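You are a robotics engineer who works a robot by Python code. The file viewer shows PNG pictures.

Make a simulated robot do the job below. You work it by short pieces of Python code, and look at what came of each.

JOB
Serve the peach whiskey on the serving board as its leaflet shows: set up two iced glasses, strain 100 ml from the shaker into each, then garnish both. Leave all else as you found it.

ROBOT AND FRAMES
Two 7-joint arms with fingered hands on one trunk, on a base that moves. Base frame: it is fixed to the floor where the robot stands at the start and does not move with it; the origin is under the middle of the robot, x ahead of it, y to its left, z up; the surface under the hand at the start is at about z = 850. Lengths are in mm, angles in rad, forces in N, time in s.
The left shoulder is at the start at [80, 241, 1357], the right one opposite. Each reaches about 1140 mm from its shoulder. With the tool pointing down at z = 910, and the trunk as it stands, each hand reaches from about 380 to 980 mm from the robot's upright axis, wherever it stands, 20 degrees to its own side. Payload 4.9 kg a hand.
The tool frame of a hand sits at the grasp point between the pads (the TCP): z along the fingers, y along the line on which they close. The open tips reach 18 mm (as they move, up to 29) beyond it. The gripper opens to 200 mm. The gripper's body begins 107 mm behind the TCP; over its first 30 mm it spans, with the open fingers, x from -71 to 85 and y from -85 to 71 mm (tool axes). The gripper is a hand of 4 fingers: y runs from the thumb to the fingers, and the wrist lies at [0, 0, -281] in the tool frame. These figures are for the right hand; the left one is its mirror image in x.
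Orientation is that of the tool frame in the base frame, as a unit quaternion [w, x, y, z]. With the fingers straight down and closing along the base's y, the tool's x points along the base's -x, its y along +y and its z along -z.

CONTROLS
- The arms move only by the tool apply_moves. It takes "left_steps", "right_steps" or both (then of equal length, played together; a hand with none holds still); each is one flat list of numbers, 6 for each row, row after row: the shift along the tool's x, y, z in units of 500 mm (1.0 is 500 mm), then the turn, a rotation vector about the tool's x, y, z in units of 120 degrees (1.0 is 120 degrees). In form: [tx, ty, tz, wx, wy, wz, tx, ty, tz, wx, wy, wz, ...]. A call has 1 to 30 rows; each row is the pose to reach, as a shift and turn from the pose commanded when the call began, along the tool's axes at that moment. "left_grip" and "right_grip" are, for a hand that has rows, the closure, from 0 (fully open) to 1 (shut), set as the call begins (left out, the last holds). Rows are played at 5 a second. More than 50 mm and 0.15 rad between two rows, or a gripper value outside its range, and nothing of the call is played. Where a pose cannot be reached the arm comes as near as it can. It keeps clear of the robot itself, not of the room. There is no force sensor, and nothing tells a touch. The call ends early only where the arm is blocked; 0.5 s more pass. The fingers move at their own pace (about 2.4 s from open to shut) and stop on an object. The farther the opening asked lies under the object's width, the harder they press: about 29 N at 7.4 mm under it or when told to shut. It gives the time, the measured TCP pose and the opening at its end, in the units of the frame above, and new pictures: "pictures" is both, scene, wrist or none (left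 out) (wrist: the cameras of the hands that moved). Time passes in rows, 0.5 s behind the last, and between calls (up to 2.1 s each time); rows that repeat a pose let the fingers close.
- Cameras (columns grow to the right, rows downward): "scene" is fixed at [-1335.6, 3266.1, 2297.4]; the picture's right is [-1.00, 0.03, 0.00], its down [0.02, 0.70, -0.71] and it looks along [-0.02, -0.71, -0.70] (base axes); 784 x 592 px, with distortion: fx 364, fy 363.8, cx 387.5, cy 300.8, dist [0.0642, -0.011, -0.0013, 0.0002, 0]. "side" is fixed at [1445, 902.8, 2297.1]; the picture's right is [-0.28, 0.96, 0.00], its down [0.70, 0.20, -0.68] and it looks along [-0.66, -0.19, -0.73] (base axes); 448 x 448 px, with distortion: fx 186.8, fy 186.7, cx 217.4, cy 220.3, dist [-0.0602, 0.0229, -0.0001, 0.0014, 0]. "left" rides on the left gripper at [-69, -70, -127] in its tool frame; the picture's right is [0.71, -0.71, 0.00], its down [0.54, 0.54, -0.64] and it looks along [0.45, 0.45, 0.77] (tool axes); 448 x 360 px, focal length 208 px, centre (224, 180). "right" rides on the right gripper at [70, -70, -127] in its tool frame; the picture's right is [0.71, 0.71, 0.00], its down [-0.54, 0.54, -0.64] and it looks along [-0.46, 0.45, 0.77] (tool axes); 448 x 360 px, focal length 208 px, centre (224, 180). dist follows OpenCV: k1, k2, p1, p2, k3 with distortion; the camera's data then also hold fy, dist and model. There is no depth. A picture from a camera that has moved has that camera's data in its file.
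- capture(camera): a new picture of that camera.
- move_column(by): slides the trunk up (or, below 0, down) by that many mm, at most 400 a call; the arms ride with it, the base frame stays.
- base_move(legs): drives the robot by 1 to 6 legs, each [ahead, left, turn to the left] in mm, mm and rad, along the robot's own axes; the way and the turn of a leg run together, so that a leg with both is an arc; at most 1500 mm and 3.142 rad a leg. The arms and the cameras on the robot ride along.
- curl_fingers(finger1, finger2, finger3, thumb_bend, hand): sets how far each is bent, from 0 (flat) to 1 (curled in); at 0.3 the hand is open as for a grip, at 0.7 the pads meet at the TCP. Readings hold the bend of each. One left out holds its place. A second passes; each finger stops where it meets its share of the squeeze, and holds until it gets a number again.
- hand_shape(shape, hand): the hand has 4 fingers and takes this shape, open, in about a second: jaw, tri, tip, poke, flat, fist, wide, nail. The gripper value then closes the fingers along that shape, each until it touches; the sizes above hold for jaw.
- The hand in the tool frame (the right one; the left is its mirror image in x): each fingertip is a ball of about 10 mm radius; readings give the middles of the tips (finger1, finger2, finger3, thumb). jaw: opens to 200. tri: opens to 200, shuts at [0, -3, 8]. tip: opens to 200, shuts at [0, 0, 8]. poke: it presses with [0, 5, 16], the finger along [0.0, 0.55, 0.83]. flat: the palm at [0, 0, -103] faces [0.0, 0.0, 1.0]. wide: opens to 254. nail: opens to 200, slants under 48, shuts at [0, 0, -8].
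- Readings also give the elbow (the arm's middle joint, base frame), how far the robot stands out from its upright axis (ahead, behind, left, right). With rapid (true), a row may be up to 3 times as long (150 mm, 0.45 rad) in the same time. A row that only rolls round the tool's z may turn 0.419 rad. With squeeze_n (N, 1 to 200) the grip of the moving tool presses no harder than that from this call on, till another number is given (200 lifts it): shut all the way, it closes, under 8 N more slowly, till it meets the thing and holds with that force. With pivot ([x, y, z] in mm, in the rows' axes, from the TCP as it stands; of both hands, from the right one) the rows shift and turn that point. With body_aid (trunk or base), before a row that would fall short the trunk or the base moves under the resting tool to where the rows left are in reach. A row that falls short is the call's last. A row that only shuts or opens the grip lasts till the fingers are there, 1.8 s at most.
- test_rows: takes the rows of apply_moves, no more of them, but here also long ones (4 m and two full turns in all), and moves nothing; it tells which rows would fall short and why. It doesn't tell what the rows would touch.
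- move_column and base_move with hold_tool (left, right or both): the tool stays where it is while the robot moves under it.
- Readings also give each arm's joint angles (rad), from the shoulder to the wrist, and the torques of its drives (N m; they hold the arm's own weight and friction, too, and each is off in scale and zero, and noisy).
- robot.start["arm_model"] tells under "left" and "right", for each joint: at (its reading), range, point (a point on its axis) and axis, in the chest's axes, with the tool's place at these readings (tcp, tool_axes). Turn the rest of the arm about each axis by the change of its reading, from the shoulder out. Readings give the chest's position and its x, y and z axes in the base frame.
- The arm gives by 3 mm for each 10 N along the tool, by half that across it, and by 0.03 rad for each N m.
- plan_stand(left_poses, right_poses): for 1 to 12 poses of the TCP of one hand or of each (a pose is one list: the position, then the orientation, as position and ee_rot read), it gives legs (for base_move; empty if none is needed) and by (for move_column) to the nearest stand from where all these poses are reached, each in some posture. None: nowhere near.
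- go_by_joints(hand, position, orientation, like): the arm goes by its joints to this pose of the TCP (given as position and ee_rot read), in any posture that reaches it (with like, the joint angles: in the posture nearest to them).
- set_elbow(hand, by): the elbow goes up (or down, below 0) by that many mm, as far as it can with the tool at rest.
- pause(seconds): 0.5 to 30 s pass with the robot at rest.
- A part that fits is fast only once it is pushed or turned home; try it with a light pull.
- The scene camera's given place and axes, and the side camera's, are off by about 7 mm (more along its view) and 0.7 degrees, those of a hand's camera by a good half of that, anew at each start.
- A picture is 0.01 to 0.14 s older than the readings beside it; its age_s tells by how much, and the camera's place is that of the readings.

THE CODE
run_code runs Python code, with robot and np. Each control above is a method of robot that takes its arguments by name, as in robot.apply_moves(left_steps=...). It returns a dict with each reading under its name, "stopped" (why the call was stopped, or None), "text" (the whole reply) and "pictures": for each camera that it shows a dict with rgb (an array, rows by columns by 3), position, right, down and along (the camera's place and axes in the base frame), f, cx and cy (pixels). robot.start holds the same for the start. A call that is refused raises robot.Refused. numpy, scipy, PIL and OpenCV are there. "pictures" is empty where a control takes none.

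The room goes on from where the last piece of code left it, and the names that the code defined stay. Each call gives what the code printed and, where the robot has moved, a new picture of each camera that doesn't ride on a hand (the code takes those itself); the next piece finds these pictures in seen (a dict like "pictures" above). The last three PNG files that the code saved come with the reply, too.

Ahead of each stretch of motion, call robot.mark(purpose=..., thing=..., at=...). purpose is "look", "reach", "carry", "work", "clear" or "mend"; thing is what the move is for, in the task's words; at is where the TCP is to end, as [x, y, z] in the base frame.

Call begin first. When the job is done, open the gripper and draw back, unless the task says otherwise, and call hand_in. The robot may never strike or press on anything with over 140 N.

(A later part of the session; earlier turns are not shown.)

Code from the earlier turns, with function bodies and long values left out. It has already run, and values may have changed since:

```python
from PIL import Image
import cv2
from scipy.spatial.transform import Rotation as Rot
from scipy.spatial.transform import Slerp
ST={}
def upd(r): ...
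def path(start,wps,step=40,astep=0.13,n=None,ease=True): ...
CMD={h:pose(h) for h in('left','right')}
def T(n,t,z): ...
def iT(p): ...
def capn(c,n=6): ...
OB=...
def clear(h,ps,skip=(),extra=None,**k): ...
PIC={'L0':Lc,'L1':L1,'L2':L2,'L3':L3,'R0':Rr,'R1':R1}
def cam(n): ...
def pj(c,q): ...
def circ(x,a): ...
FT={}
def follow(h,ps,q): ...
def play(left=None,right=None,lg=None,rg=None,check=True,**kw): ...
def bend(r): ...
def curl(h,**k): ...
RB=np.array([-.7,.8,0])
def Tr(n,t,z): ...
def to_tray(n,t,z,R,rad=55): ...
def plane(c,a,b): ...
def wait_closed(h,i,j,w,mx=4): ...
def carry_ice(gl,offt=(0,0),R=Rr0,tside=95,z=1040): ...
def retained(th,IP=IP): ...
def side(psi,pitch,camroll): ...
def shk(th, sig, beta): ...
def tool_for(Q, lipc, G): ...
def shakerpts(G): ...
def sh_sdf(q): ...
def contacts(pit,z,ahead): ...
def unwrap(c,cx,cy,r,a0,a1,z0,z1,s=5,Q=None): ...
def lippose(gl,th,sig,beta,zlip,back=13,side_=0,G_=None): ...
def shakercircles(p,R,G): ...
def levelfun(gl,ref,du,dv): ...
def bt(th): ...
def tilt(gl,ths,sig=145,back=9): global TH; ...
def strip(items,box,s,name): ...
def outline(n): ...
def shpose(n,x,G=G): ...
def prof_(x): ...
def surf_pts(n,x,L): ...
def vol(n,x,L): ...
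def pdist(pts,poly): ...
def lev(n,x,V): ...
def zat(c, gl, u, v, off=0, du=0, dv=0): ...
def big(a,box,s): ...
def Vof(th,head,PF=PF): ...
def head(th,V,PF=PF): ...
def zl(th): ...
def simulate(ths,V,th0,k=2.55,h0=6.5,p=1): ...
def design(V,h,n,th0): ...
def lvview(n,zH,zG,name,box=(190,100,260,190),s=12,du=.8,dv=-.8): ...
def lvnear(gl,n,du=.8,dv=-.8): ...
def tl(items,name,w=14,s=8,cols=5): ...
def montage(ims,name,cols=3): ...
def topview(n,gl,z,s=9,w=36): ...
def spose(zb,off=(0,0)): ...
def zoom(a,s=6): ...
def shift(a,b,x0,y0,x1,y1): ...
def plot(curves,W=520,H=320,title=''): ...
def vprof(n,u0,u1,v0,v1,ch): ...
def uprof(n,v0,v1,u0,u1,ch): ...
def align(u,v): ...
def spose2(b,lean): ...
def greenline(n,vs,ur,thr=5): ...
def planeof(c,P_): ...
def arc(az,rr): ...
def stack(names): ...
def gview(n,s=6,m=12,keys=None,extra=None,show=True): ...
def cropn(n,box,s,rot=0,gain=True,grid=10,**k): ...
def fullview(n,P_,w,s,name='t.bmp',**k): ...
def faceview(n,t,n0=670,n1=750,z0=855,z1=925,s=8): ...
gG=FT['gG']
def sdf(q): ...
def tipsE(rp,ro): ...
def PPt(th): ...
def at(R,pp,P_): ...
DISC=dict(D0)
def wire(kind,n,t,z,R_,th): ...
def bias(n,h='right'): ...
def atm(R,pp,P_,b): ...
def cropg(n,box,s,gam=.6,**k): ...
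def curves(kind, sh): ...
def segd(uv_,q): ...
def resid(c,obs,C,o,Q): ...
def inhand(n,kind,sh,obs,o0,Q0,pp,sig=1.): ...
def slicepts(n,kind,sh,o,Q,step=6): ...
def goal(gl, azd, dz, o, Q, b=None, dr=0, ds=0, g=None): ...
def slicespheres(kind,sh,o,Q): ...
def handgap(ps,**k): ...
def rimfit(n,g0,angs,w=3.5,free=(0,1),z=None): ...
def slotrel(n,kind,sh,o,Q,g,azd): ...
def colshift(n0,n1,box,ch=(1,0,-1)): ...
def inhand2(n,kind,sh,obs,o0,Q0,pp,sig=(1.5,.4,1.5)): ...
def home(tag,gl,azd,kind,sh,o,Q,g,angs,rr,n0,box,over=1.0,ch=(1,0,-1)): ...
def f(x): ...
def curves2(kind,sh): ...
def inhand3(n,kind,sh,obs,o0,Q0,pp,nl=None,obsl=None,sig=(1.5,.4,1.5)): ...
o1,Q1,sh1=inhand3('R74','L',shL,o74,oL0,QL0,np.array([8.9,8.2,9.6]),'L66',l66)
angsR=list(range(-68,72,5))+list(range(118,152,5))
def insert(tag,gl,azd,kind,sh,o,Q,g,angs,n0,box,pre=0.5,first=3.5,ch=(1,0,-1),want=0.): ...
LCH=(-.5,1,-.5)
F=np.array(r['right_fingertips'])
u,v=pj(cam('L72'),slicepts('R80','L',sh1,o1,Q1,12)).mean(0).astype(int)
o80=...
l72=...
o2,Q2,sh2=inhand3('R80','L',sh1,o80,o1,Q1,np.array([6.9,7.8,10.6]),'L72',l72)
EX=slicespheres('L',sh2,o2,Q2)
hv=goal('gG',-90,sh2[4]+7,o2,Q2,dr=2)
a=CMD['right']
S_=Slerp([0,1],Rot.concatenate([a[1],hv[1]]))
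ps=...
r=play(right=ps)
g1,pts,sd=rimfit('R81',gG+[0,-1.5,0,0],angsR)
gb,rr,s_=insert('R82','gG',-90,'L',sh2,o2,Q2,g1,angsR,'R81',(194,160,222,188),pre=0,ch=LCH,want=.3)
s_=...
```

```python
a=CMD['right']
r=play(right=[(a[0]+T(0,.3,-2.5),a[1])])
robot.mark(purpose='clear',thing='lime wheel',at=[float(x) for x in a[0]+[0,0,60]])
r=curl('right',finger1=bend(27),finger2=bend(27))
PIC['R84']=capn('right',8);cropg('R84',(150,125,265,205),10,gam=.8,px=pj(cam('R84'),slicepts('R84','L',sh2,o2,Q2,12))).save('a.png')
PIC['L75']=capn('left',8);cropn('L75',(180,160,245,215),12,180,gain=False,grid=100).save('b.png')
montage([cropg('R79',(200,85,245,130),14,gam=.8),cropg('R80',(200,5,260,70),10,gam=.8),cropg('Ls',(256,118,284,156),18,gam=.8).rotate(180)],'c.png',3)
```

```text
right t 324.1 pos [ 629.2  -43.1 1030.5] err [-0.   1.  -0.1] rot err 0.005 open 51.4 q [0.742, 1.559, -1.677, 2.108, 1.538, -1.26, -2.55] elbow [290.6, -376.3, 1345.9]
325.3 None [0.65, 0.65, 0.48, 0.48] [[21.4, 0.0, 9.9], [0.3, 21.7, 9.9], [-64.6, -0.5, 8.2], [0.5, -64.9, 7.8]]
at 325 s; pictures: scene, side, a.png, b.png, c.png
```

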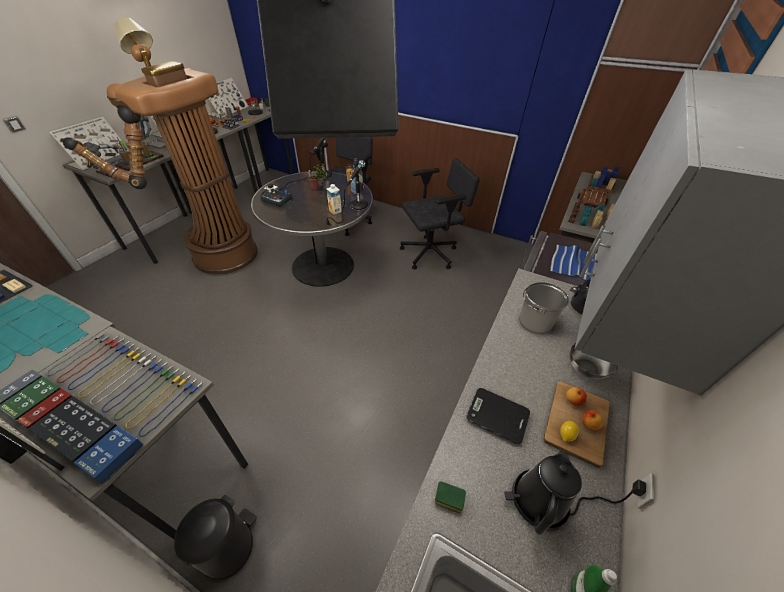

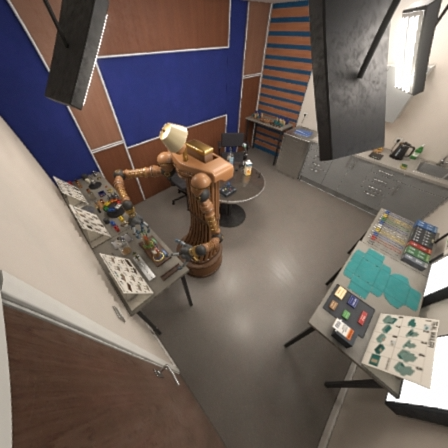

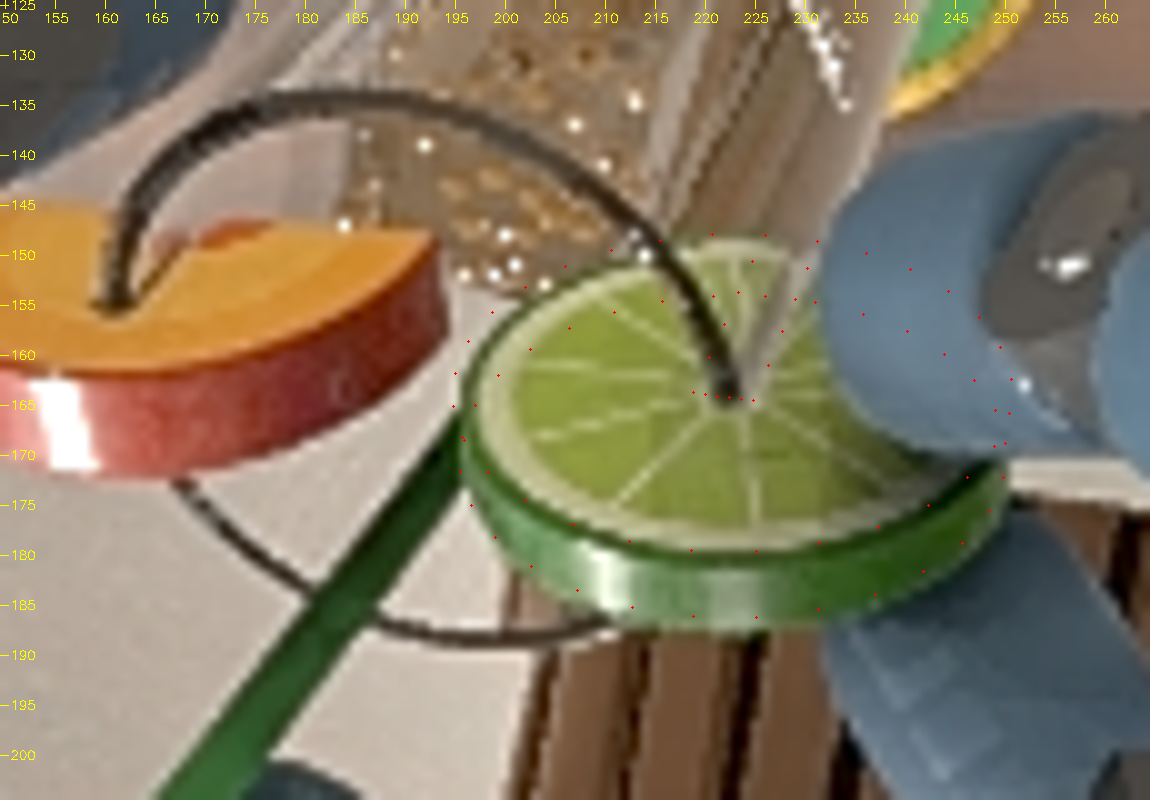

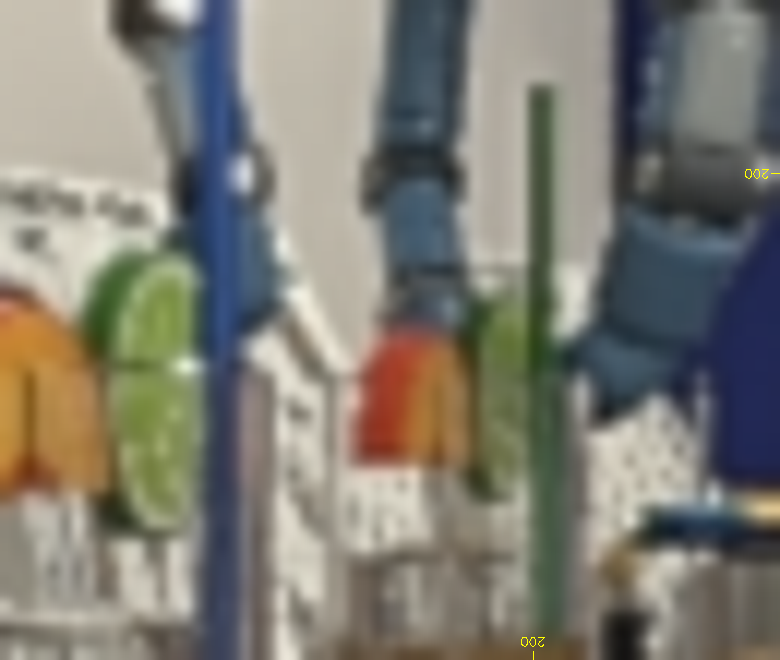

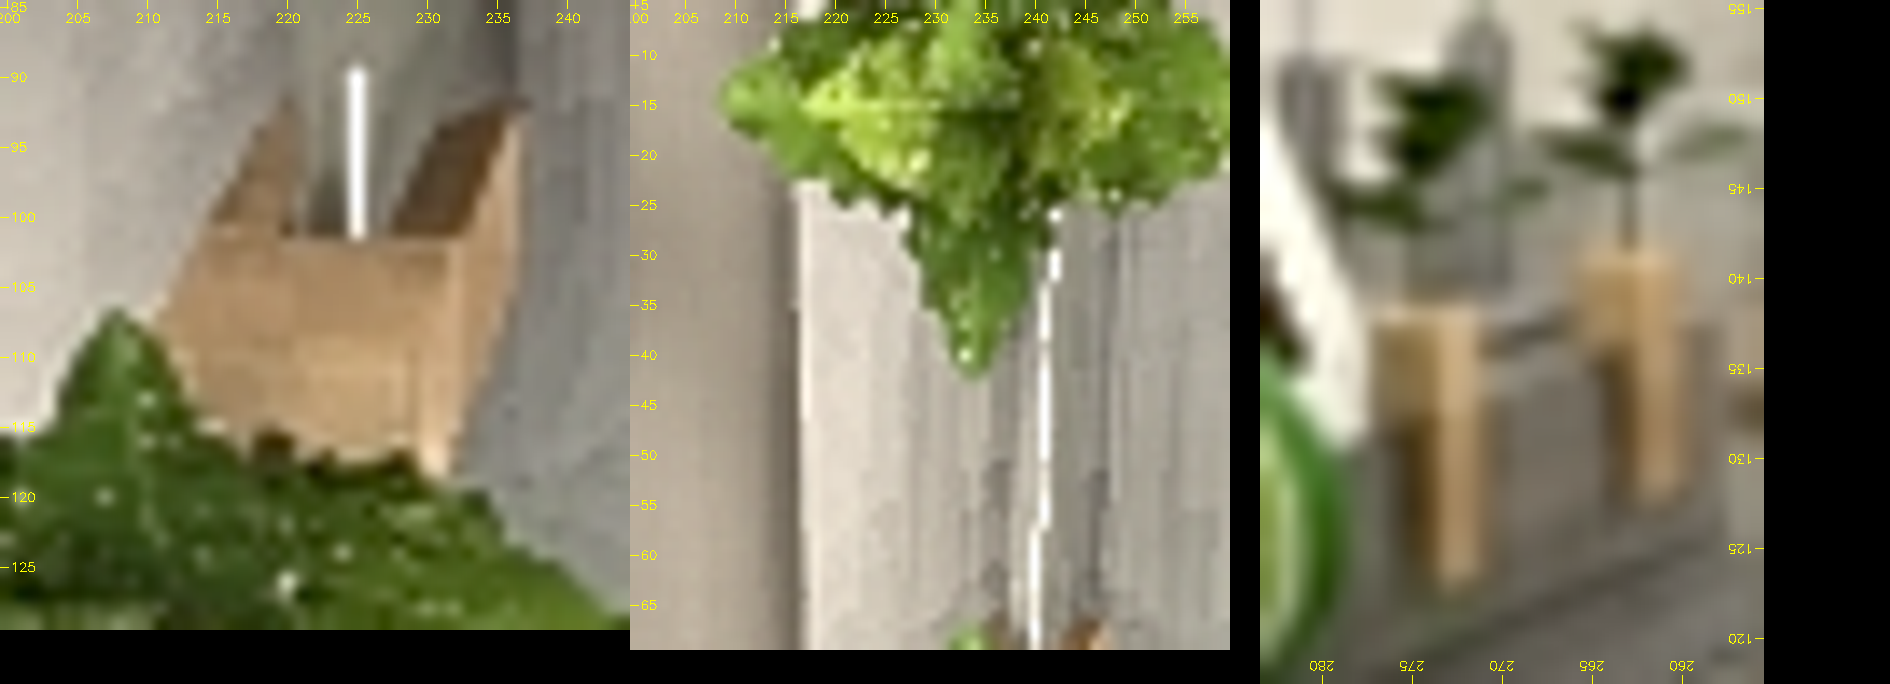

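```python
import inspect
DISC['LG']=((gG[0],gG[1]-28.2,1014),0,24,7)
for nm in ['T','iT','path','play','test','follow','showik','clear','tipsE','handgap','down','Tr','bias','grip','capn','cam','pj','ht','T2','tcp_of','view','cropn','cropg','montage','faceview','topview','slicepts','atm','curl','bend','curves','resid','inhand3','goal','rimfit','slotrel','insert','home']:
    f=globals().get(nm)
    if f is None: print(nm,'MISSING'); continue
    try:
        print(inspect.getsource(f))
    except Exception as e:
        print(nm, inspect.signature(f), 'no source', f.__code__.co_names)
```

```text
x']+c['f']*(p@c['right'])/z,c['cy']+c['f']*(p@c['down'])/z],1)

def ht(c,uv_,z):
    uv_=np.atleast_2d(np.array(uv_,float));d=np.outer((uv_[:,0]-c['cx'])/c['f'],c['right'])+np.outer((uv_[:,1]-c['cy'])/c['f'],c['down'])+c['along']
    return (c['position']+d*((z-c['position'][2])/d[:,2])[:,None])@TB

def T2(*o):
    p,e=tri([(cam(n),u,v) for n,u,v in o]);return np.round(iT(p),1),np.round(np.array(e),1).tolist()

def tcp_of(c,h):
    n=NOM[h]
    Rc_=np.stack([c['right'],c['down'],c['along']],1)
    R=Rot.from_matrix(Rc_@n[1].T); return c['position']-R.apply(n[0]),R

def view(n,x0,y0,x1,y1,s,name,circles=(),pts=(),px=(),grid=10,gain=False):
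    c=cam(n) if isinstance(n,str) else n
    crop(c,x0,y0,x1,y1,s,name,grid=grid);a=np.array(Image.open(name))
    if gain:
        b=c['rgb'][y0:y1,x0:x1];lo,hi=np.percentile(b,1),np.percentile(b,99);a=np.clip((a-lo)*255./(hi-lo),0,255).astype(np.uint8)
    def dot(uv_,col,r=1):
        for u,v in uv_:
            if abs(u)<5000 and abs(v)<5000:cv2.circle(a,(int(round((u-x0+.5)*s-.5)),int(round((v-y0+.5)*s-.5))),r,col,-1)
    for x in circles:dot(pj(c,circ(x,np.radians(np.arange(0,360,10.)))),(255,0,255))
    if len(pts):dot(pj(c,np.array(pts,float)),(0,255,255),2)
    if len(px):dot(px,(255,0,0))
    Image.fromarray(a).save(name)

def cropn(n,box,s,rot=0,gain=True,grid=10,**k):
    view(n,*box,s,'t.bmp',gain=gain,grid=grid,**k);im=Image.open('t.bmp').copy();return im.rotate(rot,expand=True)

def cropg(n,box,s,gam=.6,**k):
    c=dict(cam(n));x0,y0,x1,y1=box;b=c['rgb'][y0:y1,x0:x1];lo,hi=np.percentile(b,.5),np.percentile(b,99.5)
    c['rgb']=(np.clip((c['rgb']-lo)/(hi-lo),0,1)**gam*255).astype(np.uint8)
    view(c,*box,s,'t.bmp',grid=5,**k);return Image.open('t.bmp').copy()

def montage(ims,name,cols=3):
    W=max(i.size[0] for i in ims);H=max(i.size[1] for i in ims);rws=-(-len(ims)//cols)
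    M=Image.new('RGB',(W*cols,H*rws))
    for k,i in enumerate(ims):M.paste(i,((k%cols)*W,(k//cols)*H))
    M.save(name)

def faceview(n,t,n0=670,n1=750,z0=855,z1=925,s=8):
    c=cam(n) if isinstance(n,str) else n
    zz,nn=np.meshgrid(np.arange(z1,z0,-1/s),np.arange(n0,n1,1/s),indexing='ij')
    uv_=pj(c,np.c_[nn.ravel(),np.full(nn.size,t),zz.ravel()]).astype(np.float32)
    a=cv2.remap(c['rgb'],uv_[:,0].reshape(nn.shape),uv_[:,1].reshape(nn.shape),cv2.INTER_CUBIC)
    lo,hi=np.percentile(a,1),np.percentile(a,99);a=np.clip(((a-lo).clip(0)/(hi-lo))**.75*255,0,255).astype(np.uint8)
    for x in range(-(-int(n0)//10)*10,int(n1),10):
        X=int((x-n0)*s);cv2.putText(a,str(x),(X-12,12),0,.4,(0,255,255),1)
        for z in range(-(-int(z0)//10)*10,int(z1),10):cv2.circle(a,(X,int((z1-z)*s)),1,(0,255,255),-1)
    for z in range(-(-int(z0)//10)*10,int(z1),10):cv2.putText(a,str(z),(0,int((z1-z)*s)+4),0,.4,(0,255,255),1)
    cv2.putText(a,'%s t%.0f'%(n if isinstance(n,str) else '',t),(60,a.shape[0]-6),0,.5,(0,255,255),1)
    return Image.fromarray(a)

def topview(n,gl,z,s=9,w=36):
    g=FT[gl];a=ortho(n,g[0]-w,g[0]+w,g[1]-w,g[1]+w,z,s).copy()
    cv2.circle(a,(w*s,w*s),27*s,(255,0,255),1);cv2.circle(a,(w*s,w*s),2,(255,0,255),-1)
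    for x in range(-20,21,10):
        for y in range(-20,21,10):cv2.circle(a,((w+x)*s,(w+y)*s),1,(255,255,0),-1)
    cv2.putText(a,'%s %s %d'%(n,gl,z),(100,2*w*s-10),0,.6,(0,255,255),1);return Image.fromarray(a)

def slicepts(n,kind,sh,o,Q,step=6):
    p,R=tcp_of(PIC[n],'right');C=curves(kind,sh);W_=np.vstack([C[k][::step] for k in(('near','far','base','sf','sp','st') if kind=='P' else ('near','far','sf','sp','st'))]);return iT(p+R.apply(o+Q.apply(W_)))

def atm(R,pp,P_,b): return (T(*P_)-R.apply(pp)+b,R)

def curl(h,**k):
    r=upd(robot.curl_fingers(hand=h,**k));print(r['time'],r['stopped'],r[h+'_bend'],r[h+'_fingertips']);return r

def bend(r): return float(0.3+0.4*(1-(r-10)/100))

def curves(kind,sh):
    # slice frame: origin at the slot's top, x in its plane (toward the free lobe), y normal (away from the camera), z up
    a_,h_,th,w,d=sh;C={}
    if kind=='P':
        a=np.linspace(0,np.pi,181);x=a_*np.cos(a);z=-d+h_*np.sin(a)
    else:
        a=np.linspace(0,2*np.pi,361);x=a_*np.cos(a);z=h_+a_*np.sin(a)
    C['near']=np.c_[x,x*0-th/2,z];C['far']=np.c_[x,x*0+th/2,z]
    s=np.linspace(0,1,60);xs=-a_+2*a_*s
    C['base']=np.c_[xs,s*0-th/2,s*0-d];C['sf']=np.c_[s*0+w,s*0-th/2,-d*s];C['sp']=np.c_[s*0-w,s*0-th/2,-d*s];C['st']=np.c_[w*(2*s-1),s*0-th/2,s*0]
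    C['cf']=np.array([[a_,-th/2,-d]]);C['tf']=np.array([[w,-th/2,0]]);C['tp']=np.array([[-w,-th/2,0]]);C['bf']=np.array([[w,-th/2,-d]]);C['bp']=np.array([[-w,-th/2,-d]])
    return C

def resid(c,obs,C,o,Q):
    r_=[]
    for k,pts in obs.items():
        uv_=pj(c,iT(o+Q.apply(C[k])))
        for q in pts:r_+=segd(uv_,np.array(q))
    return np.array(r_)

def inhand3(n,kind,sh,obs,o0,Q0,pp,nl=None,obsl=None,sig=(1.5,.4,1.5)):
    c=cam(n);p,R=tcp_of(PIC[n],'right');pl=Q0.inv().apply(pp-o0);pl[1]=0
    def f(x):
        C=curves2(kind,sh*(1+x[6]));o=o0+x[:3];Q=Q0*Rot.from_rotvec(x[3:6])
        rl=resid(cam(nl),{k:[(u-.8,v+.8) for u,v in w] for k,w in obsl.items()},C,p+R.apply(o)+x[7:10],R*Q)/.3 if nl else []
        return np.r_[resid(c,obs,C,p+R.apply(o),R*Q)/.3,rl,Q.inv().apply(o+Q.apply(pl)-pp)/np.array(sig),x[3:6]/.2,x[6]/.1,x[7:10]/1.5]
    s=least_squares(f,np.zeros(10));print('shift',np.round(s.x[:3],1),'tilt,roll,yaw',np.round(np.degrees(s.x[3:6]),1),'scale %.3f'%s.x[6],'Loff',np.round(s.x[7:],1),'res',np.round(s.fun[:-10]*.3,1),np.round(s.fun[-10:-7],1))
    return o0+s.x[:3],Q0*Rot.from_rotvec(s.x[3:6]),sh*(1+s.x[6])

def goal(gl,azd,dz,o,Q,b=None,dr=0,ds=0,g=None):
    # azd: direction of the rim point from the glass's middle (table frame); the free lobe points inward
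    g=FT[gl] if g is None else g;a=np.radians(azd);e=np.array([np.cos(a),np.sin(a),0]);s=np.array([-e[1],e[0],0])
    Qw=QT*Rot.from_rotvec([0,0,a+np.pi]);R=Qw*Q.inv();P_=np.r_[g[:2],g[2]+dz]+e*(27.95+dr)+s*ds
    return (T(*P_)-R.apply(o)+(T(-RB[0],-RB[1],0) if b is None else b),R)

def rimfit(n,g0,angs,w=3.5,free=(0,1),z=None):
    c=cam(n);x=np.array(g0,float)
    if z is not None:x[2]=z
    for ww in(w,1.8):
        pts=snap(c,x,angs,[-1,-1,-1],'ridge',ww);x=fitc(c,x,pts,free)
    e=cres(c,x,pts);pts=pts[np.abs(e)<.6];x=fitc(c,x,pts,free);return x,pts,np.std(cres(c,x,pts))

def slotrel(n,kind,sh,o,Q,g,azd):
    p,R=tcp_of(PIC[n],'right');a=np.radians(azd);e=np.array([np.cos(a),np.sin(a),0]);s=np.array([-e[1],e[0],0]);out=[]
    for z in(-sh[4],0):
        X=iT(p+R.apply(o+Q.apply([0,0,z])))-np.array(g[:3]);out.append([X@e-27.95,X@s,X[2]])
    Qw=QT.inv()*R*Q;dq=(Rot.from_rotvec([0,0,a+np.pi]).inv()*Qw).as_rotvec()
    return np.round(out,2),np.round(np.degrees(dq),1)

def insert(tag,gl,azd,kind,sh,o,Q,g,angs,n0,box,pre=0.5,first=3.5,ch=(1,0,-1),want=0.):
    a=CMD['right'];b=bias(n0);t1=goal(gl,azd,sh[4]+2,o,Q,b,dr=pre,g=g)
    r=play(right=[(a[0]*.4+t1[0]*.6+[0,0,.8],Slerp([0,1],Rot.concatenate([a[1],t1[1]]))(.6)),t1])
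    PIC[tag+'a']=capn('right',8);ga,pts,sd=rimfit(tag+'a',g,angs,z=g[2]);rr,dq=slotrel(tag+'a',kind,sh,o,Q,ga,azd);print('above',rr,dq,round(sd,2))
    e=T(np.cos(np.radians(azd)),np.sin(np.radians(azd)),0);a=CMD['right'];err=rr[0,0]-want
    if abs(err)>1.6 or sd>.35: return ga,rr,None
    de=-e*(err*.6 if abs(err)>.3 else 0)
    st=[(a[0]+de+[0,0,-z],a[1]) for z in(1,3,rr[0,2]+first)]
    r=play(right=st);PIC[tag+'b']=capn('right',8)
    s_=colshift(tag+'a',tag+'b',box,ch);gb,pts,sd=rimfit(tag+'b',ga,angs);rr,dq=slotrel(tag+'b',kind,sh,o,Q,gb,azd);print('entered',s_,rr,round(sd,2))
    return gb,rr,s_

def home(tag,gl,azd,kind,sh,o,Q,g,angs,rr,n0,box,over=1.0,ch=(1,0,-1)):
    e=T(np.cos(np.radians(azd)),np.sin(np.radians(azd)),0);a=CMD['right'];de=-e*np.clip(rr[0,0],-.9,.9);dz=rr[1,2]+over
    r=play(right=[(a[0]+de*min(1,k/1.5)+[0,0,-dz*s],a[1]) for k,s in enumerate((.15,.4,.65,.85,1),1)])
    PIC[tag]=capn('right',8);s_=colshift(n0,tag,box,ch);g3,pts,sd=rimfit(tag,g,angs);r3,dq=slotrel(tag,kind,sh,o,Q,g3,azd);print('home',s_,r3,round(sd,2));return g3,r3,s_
at 325 s; pictures: none, as the robot has not moved
```

```python
print(OB);print(DISC);print(list(PIC.keys()));print(RB, FT['gH'],FT['gG'])
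print(iT(CMD['right'][0]),CMD['right'][1].as_quat())
print({k:v for k,v in ST.items() if k not in('text','pictures')})
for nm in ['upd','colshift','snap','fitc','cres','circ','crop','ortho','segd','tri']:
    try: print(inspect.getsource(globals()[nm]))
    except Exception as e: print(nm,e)
```

```text
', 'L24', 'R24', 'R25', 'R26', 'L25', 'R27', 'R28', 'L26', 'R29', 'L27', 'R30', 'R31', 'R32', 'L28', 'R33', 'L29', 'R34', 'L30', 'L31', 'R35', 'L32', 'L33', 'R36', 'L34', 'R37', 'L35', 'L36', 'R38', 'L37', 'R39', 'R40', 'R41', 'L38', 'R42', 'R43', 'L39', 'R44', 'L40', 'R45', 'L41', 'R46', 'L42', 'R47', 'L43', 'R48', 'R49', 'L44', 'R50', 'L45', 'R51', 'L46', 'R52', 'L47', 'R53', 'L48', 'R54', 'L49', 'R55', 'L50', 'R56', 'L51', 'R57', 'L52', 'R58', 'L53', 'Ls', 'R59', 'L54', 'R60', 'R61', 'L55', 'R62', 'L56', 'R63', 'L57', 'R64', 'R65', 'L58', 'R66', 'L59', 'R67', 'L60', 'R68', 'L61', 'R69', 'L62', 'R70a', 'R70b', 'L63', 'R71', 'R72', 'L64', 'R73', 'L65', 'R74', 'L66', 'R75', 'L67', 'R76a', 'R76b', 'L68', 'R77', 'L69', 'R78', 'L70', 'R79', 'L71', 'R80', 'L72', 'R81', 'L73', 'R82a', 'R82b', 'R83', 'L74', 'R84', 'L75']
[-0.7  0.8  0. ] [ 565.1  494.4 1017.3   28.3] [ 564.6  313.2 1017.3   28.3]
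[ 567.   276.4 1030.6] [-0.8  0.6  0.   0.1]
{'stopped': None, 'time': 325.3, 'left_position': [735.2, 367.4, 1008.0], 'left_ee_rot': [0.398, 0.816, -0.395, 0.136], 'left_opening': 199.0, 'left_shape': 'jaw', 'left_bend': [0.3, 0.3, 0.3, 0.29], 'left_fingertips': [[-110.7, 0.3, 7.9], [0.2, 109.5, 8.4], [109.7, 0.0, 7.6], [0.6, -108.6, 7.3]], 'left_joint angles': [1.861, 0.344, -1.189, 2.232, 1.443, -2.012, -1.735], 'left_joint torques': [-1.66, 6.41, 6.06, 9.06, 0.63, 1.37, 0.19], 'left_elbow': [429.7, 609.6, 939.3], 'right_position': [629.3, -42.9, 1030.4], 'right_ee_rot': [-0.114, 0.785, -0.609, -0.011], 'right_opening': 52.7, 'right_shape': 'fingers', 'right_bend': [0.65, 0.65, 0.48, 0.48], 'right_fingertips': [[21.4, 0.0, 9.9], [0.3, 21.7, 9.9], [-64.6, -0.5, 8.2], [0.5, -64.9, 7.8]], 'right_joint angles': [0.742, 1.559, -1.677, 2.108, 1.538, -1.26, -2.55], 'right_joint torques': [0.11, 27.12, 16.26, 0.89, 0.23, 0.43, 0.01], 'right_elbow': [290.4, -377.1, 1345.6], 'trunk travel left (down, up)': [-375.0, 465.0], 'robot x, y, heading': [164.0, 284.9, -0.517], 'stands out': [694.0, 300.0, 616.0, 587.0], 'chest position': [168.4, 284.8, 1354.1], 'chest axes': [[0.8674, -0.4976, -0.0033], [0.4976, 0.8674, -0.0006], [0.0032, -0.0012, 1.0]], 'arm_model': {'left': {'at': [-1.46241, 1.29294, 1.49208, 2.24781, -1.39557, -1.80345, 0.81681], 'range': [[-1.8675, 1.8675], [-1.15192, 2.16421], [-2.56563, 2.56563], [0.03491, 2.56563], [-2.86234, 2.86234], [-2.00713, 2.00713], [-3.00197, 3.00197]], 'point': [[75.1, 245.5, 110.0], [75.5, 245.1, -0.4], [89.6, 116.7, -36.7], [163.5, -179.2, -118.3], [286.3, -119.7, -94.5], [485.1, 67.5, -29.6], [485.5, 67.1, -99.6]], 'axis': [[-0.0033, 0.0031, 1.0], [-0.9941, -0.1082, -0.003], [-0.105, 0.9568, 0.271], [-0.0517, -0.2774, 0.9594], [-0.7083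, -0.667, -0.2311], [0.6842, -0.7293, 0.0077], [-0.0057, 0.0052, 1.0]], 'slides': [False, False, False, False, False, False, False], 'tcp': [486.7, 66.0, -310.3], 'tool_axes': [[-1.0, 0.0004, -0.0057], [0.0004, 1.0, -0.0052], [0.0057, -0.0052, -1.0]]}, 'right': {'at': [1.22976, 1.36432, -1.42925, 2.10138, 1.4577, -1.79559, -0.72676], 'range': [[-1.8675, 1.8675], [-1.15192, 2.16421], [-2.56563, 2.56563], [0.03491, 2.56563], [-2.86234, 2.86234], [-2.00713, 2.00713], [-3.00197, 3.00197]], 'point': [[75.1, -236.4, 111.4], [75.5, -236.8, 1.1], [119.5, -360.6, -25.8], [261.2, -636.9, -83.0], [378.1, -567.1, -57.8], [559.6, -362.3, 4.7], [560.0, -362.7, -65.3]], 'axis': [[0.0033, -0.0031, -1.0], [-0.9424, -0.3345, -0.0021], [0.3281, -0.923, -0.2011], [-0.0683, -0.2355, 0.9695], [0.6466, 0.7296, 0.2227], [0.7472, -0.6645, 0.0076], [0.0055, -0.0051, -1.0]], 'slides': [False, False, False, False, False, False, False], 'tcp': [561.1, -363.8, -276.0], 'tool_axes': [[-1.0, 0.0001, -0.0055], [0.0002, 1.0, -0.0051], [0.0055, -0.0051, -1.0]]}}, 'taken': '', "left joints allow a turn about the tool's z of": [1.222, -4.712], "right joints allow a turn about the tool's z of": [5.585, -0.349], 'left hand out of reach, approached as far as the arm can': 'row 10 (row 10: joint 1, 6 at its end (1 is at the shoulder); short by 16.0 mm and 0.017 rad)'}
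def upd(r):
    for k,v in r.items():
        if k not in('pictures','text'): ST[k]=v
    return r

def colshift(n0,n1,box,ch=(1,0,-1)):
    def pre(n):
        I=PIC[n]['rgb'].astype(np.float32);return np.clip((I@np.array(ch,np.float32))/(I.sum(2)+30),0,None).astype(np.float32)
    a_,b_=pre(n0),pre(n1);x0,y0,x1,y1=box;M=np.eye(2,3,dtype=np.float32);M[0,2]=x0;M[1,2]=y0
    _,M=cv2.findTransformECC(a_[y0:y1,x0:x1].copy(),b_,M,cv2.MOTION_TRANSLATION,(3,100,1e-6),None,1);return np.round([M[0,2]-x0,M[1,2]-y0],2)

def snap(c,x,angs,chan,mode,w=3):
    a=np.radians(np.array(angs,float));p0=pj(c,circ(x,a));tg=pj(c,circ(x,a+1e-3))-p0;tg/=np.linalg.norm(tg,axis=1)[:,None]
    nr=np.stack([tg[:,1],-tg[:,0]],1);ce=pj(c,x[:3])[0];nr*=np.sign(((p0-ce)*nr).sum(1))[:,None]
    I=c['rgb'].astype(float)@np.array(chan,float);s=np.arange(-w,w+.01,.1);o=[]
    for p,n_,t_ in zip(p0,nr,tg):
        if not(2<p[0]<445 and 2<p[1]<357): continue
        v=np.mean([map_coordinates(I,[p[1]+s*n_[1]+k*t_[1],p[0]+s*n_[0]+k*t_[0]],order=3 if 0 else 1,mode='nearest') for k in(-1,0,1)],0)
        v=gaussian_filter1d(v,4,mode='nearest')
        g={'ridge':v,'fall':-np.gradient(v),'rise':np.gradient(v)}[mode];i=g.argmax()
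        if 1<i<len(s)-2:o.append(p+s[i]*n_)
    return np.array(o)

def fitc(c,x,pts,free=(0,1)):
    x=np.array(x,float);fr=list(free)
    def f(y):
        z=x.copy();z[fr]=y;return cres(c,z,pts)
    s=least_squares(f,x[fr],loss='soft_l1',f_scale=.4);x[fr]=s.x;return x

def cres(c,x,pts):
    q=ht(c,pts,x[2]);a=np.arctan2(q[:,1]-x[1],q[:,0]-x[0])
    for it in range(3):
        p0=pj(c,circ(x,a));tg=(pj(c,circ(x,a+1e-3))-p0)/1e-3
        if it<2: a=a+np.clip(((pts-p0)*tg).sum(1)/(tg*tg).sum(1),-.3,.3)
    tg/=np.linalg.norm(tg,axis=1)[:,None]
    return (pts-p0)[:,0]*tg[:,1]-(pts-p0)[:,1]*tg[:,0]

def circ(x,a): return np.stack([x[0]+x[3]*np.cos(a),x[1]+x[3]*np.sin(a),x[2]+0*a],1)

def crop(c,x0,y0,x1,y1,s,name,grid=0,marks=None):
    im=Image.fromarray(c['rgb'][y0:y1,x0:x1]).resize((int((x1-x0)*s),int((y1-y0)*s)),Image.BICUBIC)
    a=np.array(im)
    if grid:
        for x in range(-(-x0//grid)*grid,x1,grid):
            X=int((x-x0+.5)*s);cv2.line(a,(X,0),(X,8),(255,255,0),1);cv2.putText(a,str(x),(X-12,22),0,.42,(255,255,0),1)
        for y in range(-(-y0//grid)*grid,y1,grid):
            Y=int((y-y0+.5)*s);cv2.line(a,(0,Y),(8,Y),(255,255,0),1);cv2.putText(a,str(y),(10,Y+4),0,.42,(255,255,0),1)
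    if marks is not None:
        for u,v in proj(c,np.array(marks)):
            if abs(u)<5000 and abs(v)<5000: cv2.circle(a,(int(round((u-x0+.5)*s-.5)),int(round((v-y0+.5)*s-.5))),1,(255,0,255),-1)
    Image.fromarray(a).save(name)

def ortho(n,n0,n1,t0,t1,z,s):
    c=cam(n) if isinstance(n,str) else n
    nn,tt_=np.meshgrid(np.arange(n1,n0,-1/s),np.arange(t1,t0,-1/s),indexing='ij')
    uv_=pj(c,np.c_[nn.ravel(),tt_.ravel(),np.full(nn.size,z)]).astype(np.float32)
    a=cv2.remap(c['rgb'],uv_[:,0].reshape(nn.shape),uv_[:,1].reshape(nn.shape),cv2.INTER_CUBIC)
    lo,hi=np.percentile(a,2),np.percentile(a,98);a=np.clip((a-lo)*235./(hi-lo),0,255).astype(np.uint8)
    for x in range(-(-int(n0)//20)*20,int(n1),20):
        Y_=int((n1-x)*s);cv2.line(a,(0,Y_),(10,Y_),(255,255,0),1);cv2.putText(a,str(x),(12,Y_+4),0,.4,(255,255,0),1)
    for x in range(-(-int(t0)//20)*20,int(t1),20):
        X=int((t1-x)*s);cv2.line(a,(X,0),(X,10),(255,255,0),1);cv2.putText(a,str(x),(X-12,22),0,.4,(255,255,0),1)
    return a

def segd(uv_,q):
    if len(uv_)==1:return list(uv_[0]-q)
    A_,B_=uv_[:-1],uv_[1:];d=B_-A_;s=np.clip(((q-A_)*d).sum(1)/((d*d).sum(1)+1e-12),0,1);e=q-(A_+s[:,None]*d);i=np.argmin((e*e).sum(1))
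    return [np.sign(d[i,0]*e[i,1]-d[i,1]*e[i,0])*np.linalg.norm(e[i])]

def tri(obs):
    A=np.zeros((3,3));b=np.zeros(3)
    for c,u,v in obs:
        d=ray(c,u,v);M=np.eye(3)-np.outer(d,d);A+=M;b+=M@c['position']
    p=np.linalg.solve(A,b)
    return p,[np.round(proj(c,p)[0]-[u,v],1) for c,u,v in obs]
at 325 s; pictures: none, as the robot has not moved
```

```python
print(OB);print(DISC)
PIC['R85']=capn('right',8);PIC['L76']=capn('left',8)
Image.fromarray(PIC['R85']['rgb']).resize((896,720),Image.BICUBIC).save('a.png')
Image.fromarray(PIC['R79']['rgb']).resize((896,720),Image.BICUBIC).save('b.png')
Image.fromarray(PIC['L76']['rgb']).rotate(180).resize((896,720),Image.BICUBIC).save('c.png')
```

```text
{'shaker': (746, 233, 46, 985), 'glassH': (565.4, 494.4, 30, 1017), 'glassG': (np.float64(564.6), np.float64(313.2), 30, 1017.3), 'cap': (746, 233, 37, 1022), 'neck': (746, 233, 19, 1050), 'strawH': (545, 494, 4, 1082), 'strawG': (np.float64(539.7), np.float64(327.0), 6, 1082), 'M1': (710, 409.5, 25, 952), 'M2': (710, 359.5, 25, 952)}
{'PH': ((np.float64(565.0957694810166), np.float64(522.4492368451488), 1003), 0, 25.7, 11.5), 'PG': ((np.float64(564.6), np.float64(341.2), 1003), 0, 25.7, 11.5), 'LH': ((np.float64(565.0957694810166), np.float64(466.24923684514886), 1014), 0, 24, 7), 'LG': ((np.float64(564.6), np.float64(285.0), 1014), 0, 24, 7)}
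at 325 s; pictures: a.png, b.png, c.png
```

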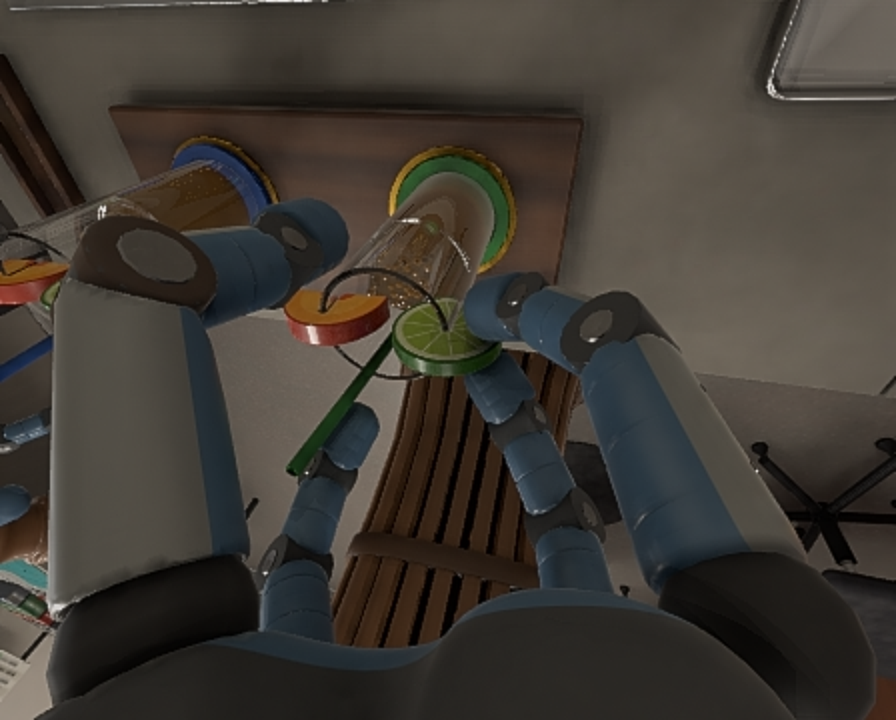

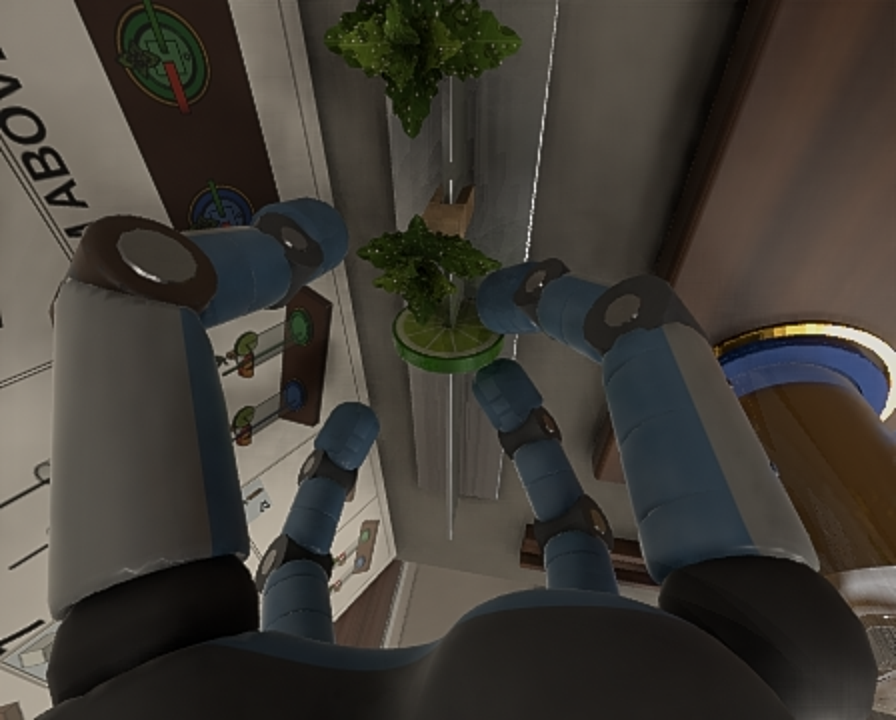

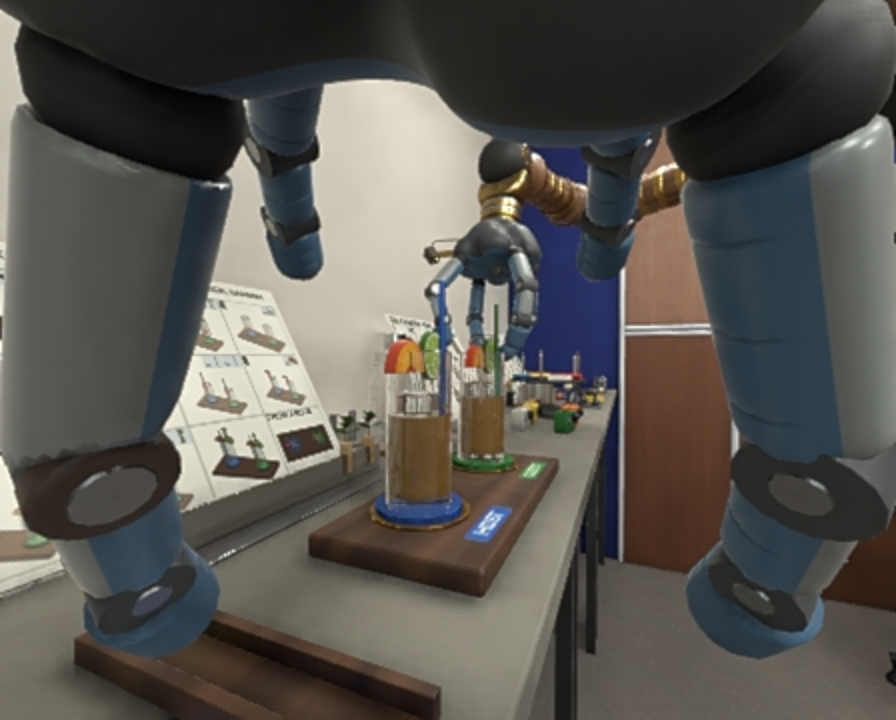

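```python
for n in ['R51','R59','R60','R66','R67','R72','R73','R74','R78','R79','R80','Ls','L76']:
    c=cam(n);print(n,np.round(iT(c['position'])),np.round(pj(c,np.array([[709.7,410.5,895],[709.7,360.5,895]]))).tolist())
def around(n,P_,w=28,s=8,gam=.6,**k):
    u,v=pj(cam(n),np.array([P_],float))[0];x0=int(np.clip(u-w,0,448-2*w));y0=int(np.clip(v-w,0,360-2*w))
    im=cropg(n,(x0,y0,x0+2*w,y0+2*w),s,gam,**k);a=np.array(im);cv2.putText(a,n,(60,a.shape[0]-8),0,.6,(0,255,255),1);return Image.fromarray(a)
montage([around(n,(709.7,410.5,895)) for n in ['R51','R59','R66','R72','R73','R78','R79','R80','Ls']],'a.png')
montage([around(n,(709.7,360.5,895)) for n in ['R51','R59','R66','R72','R73','R78','R79','R80','Ls']],'b.png')
```

```text
R51 [ 508.  208. 1275.] [[157.0, 133.0], [147.0, 111.0]]
R59 [ 685.  506. 1066.] [[240.0, -345.0], [254.0, -947.0]]
R60 [ 684.  507. 1025.] [[215.0, -622.0], [186.0, -4184.0]]
R66 [ 443.  562. 1138.] [[186.0, 179.0], [162.0, 176.0]]
R67 [ 686.  457. 1026.] [[223.0, -162.0], [222.0, -618.0]]
R72 [ 474.  372. 1163.] [[273.0, 215.0], [243.0, 208.0]]
R73 [ 683.  407. 1033.] [[221.0, 17.0], [219.0, -152.0]]
R74 [ 684.  407. 1087.] [[236.0, 13.0], [239.0, -98.0]]
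R78 [ 665.  430. 1165.] [[323.0, -41.0], [387.0, -41.0]]
R79 [ 684.  356. 1032.] [[222.0, 111.0], [221.0, 18.0]]
R80 [ 684.  356. 1123.] [[238.0, 77.0], [241.0, 14.0]]
Ls [ 390.  837. 1013.] [[274.0, 135.0], [263.0, 139.0]]
L76 [ 391.  835. 1013.] [[274.0, 135.0], [263.0, 139.0]]
at 325 s; pictures: a.png, b.png
```

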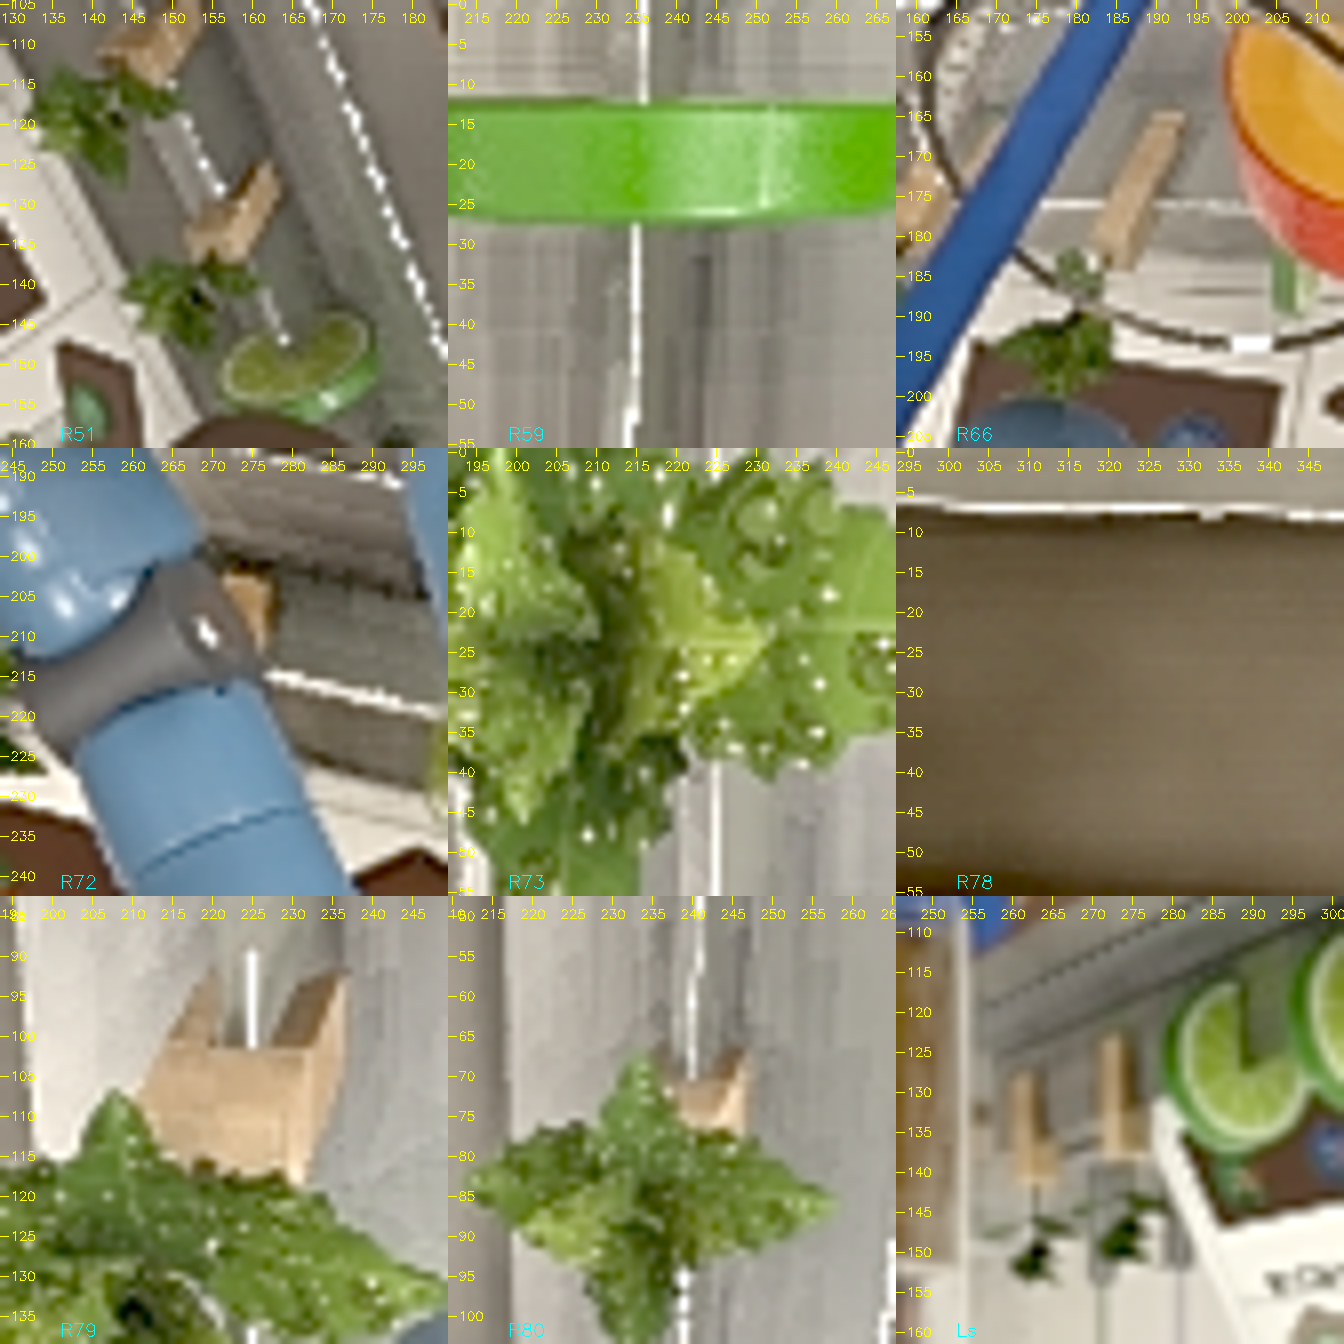

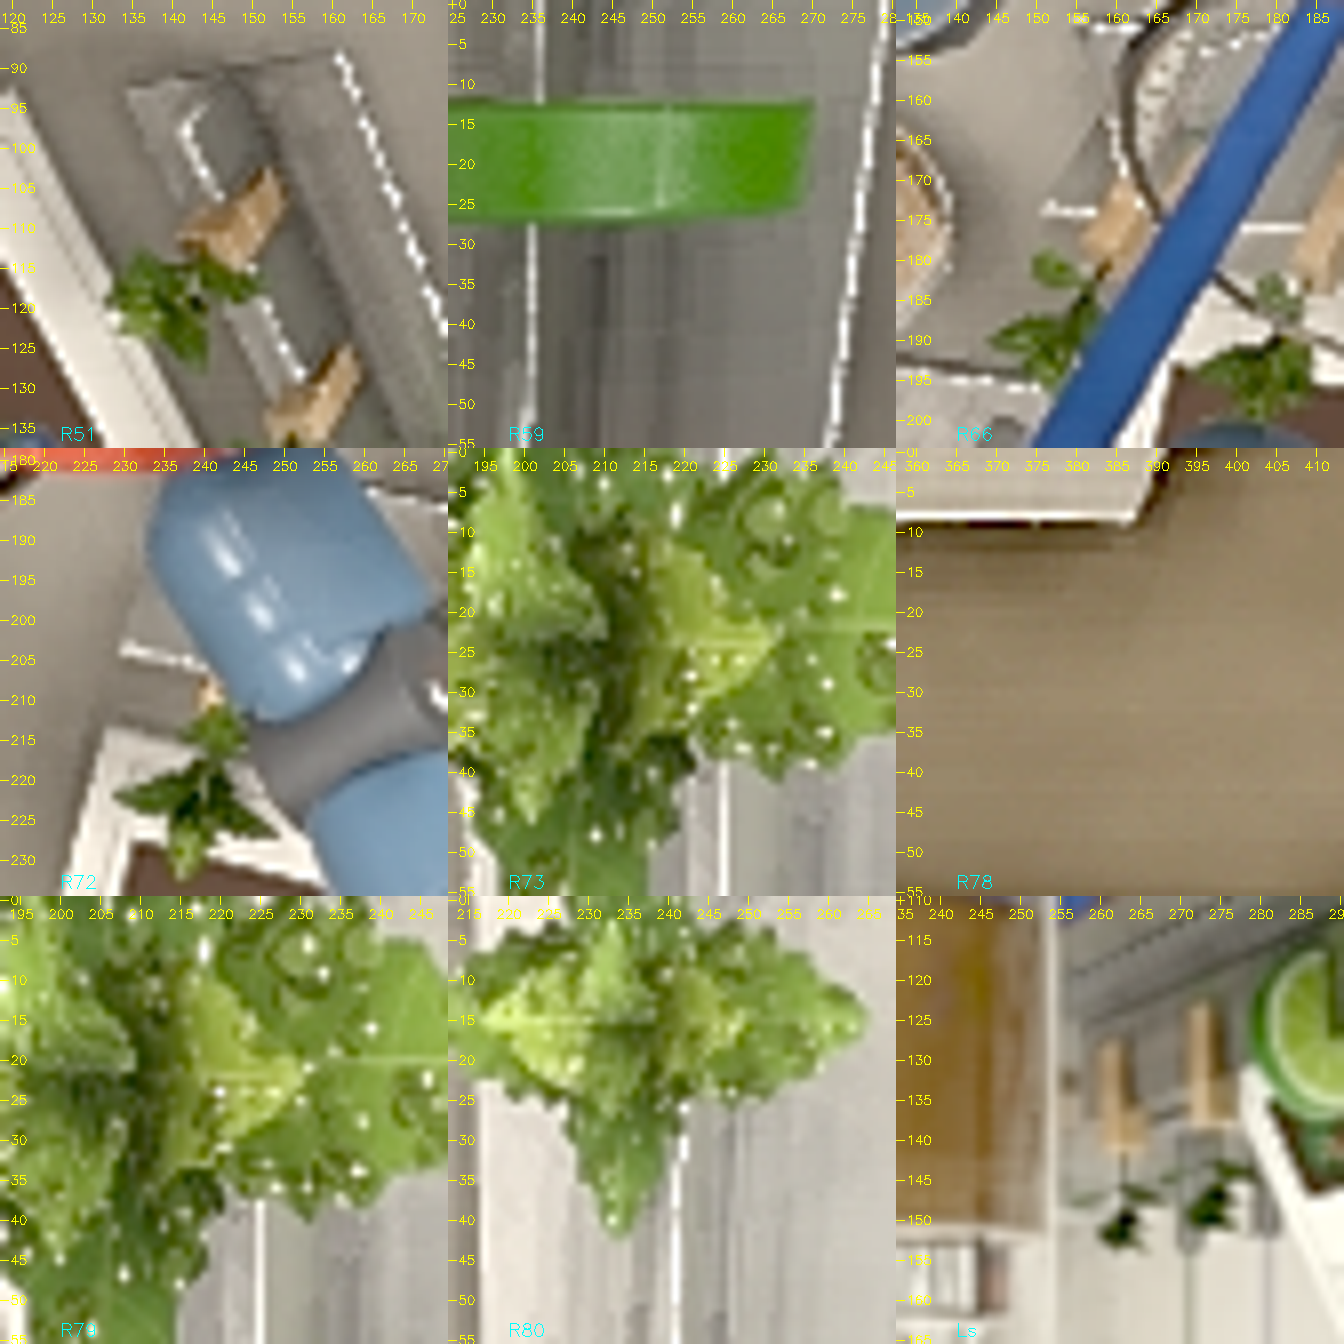

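```python
montage([cropg('R79',(204,86,244,126),22,1.2),cropg('R66',(172,158,212,198),22,1.)],'a.png',2)
montage([cropg('L76',(252,118,292,158),22,.8),cropg('R51',(135,100,175,140),22,1.)],'b.png',2)
```

```text
at 325 s; pictures: a.png, b.png
```

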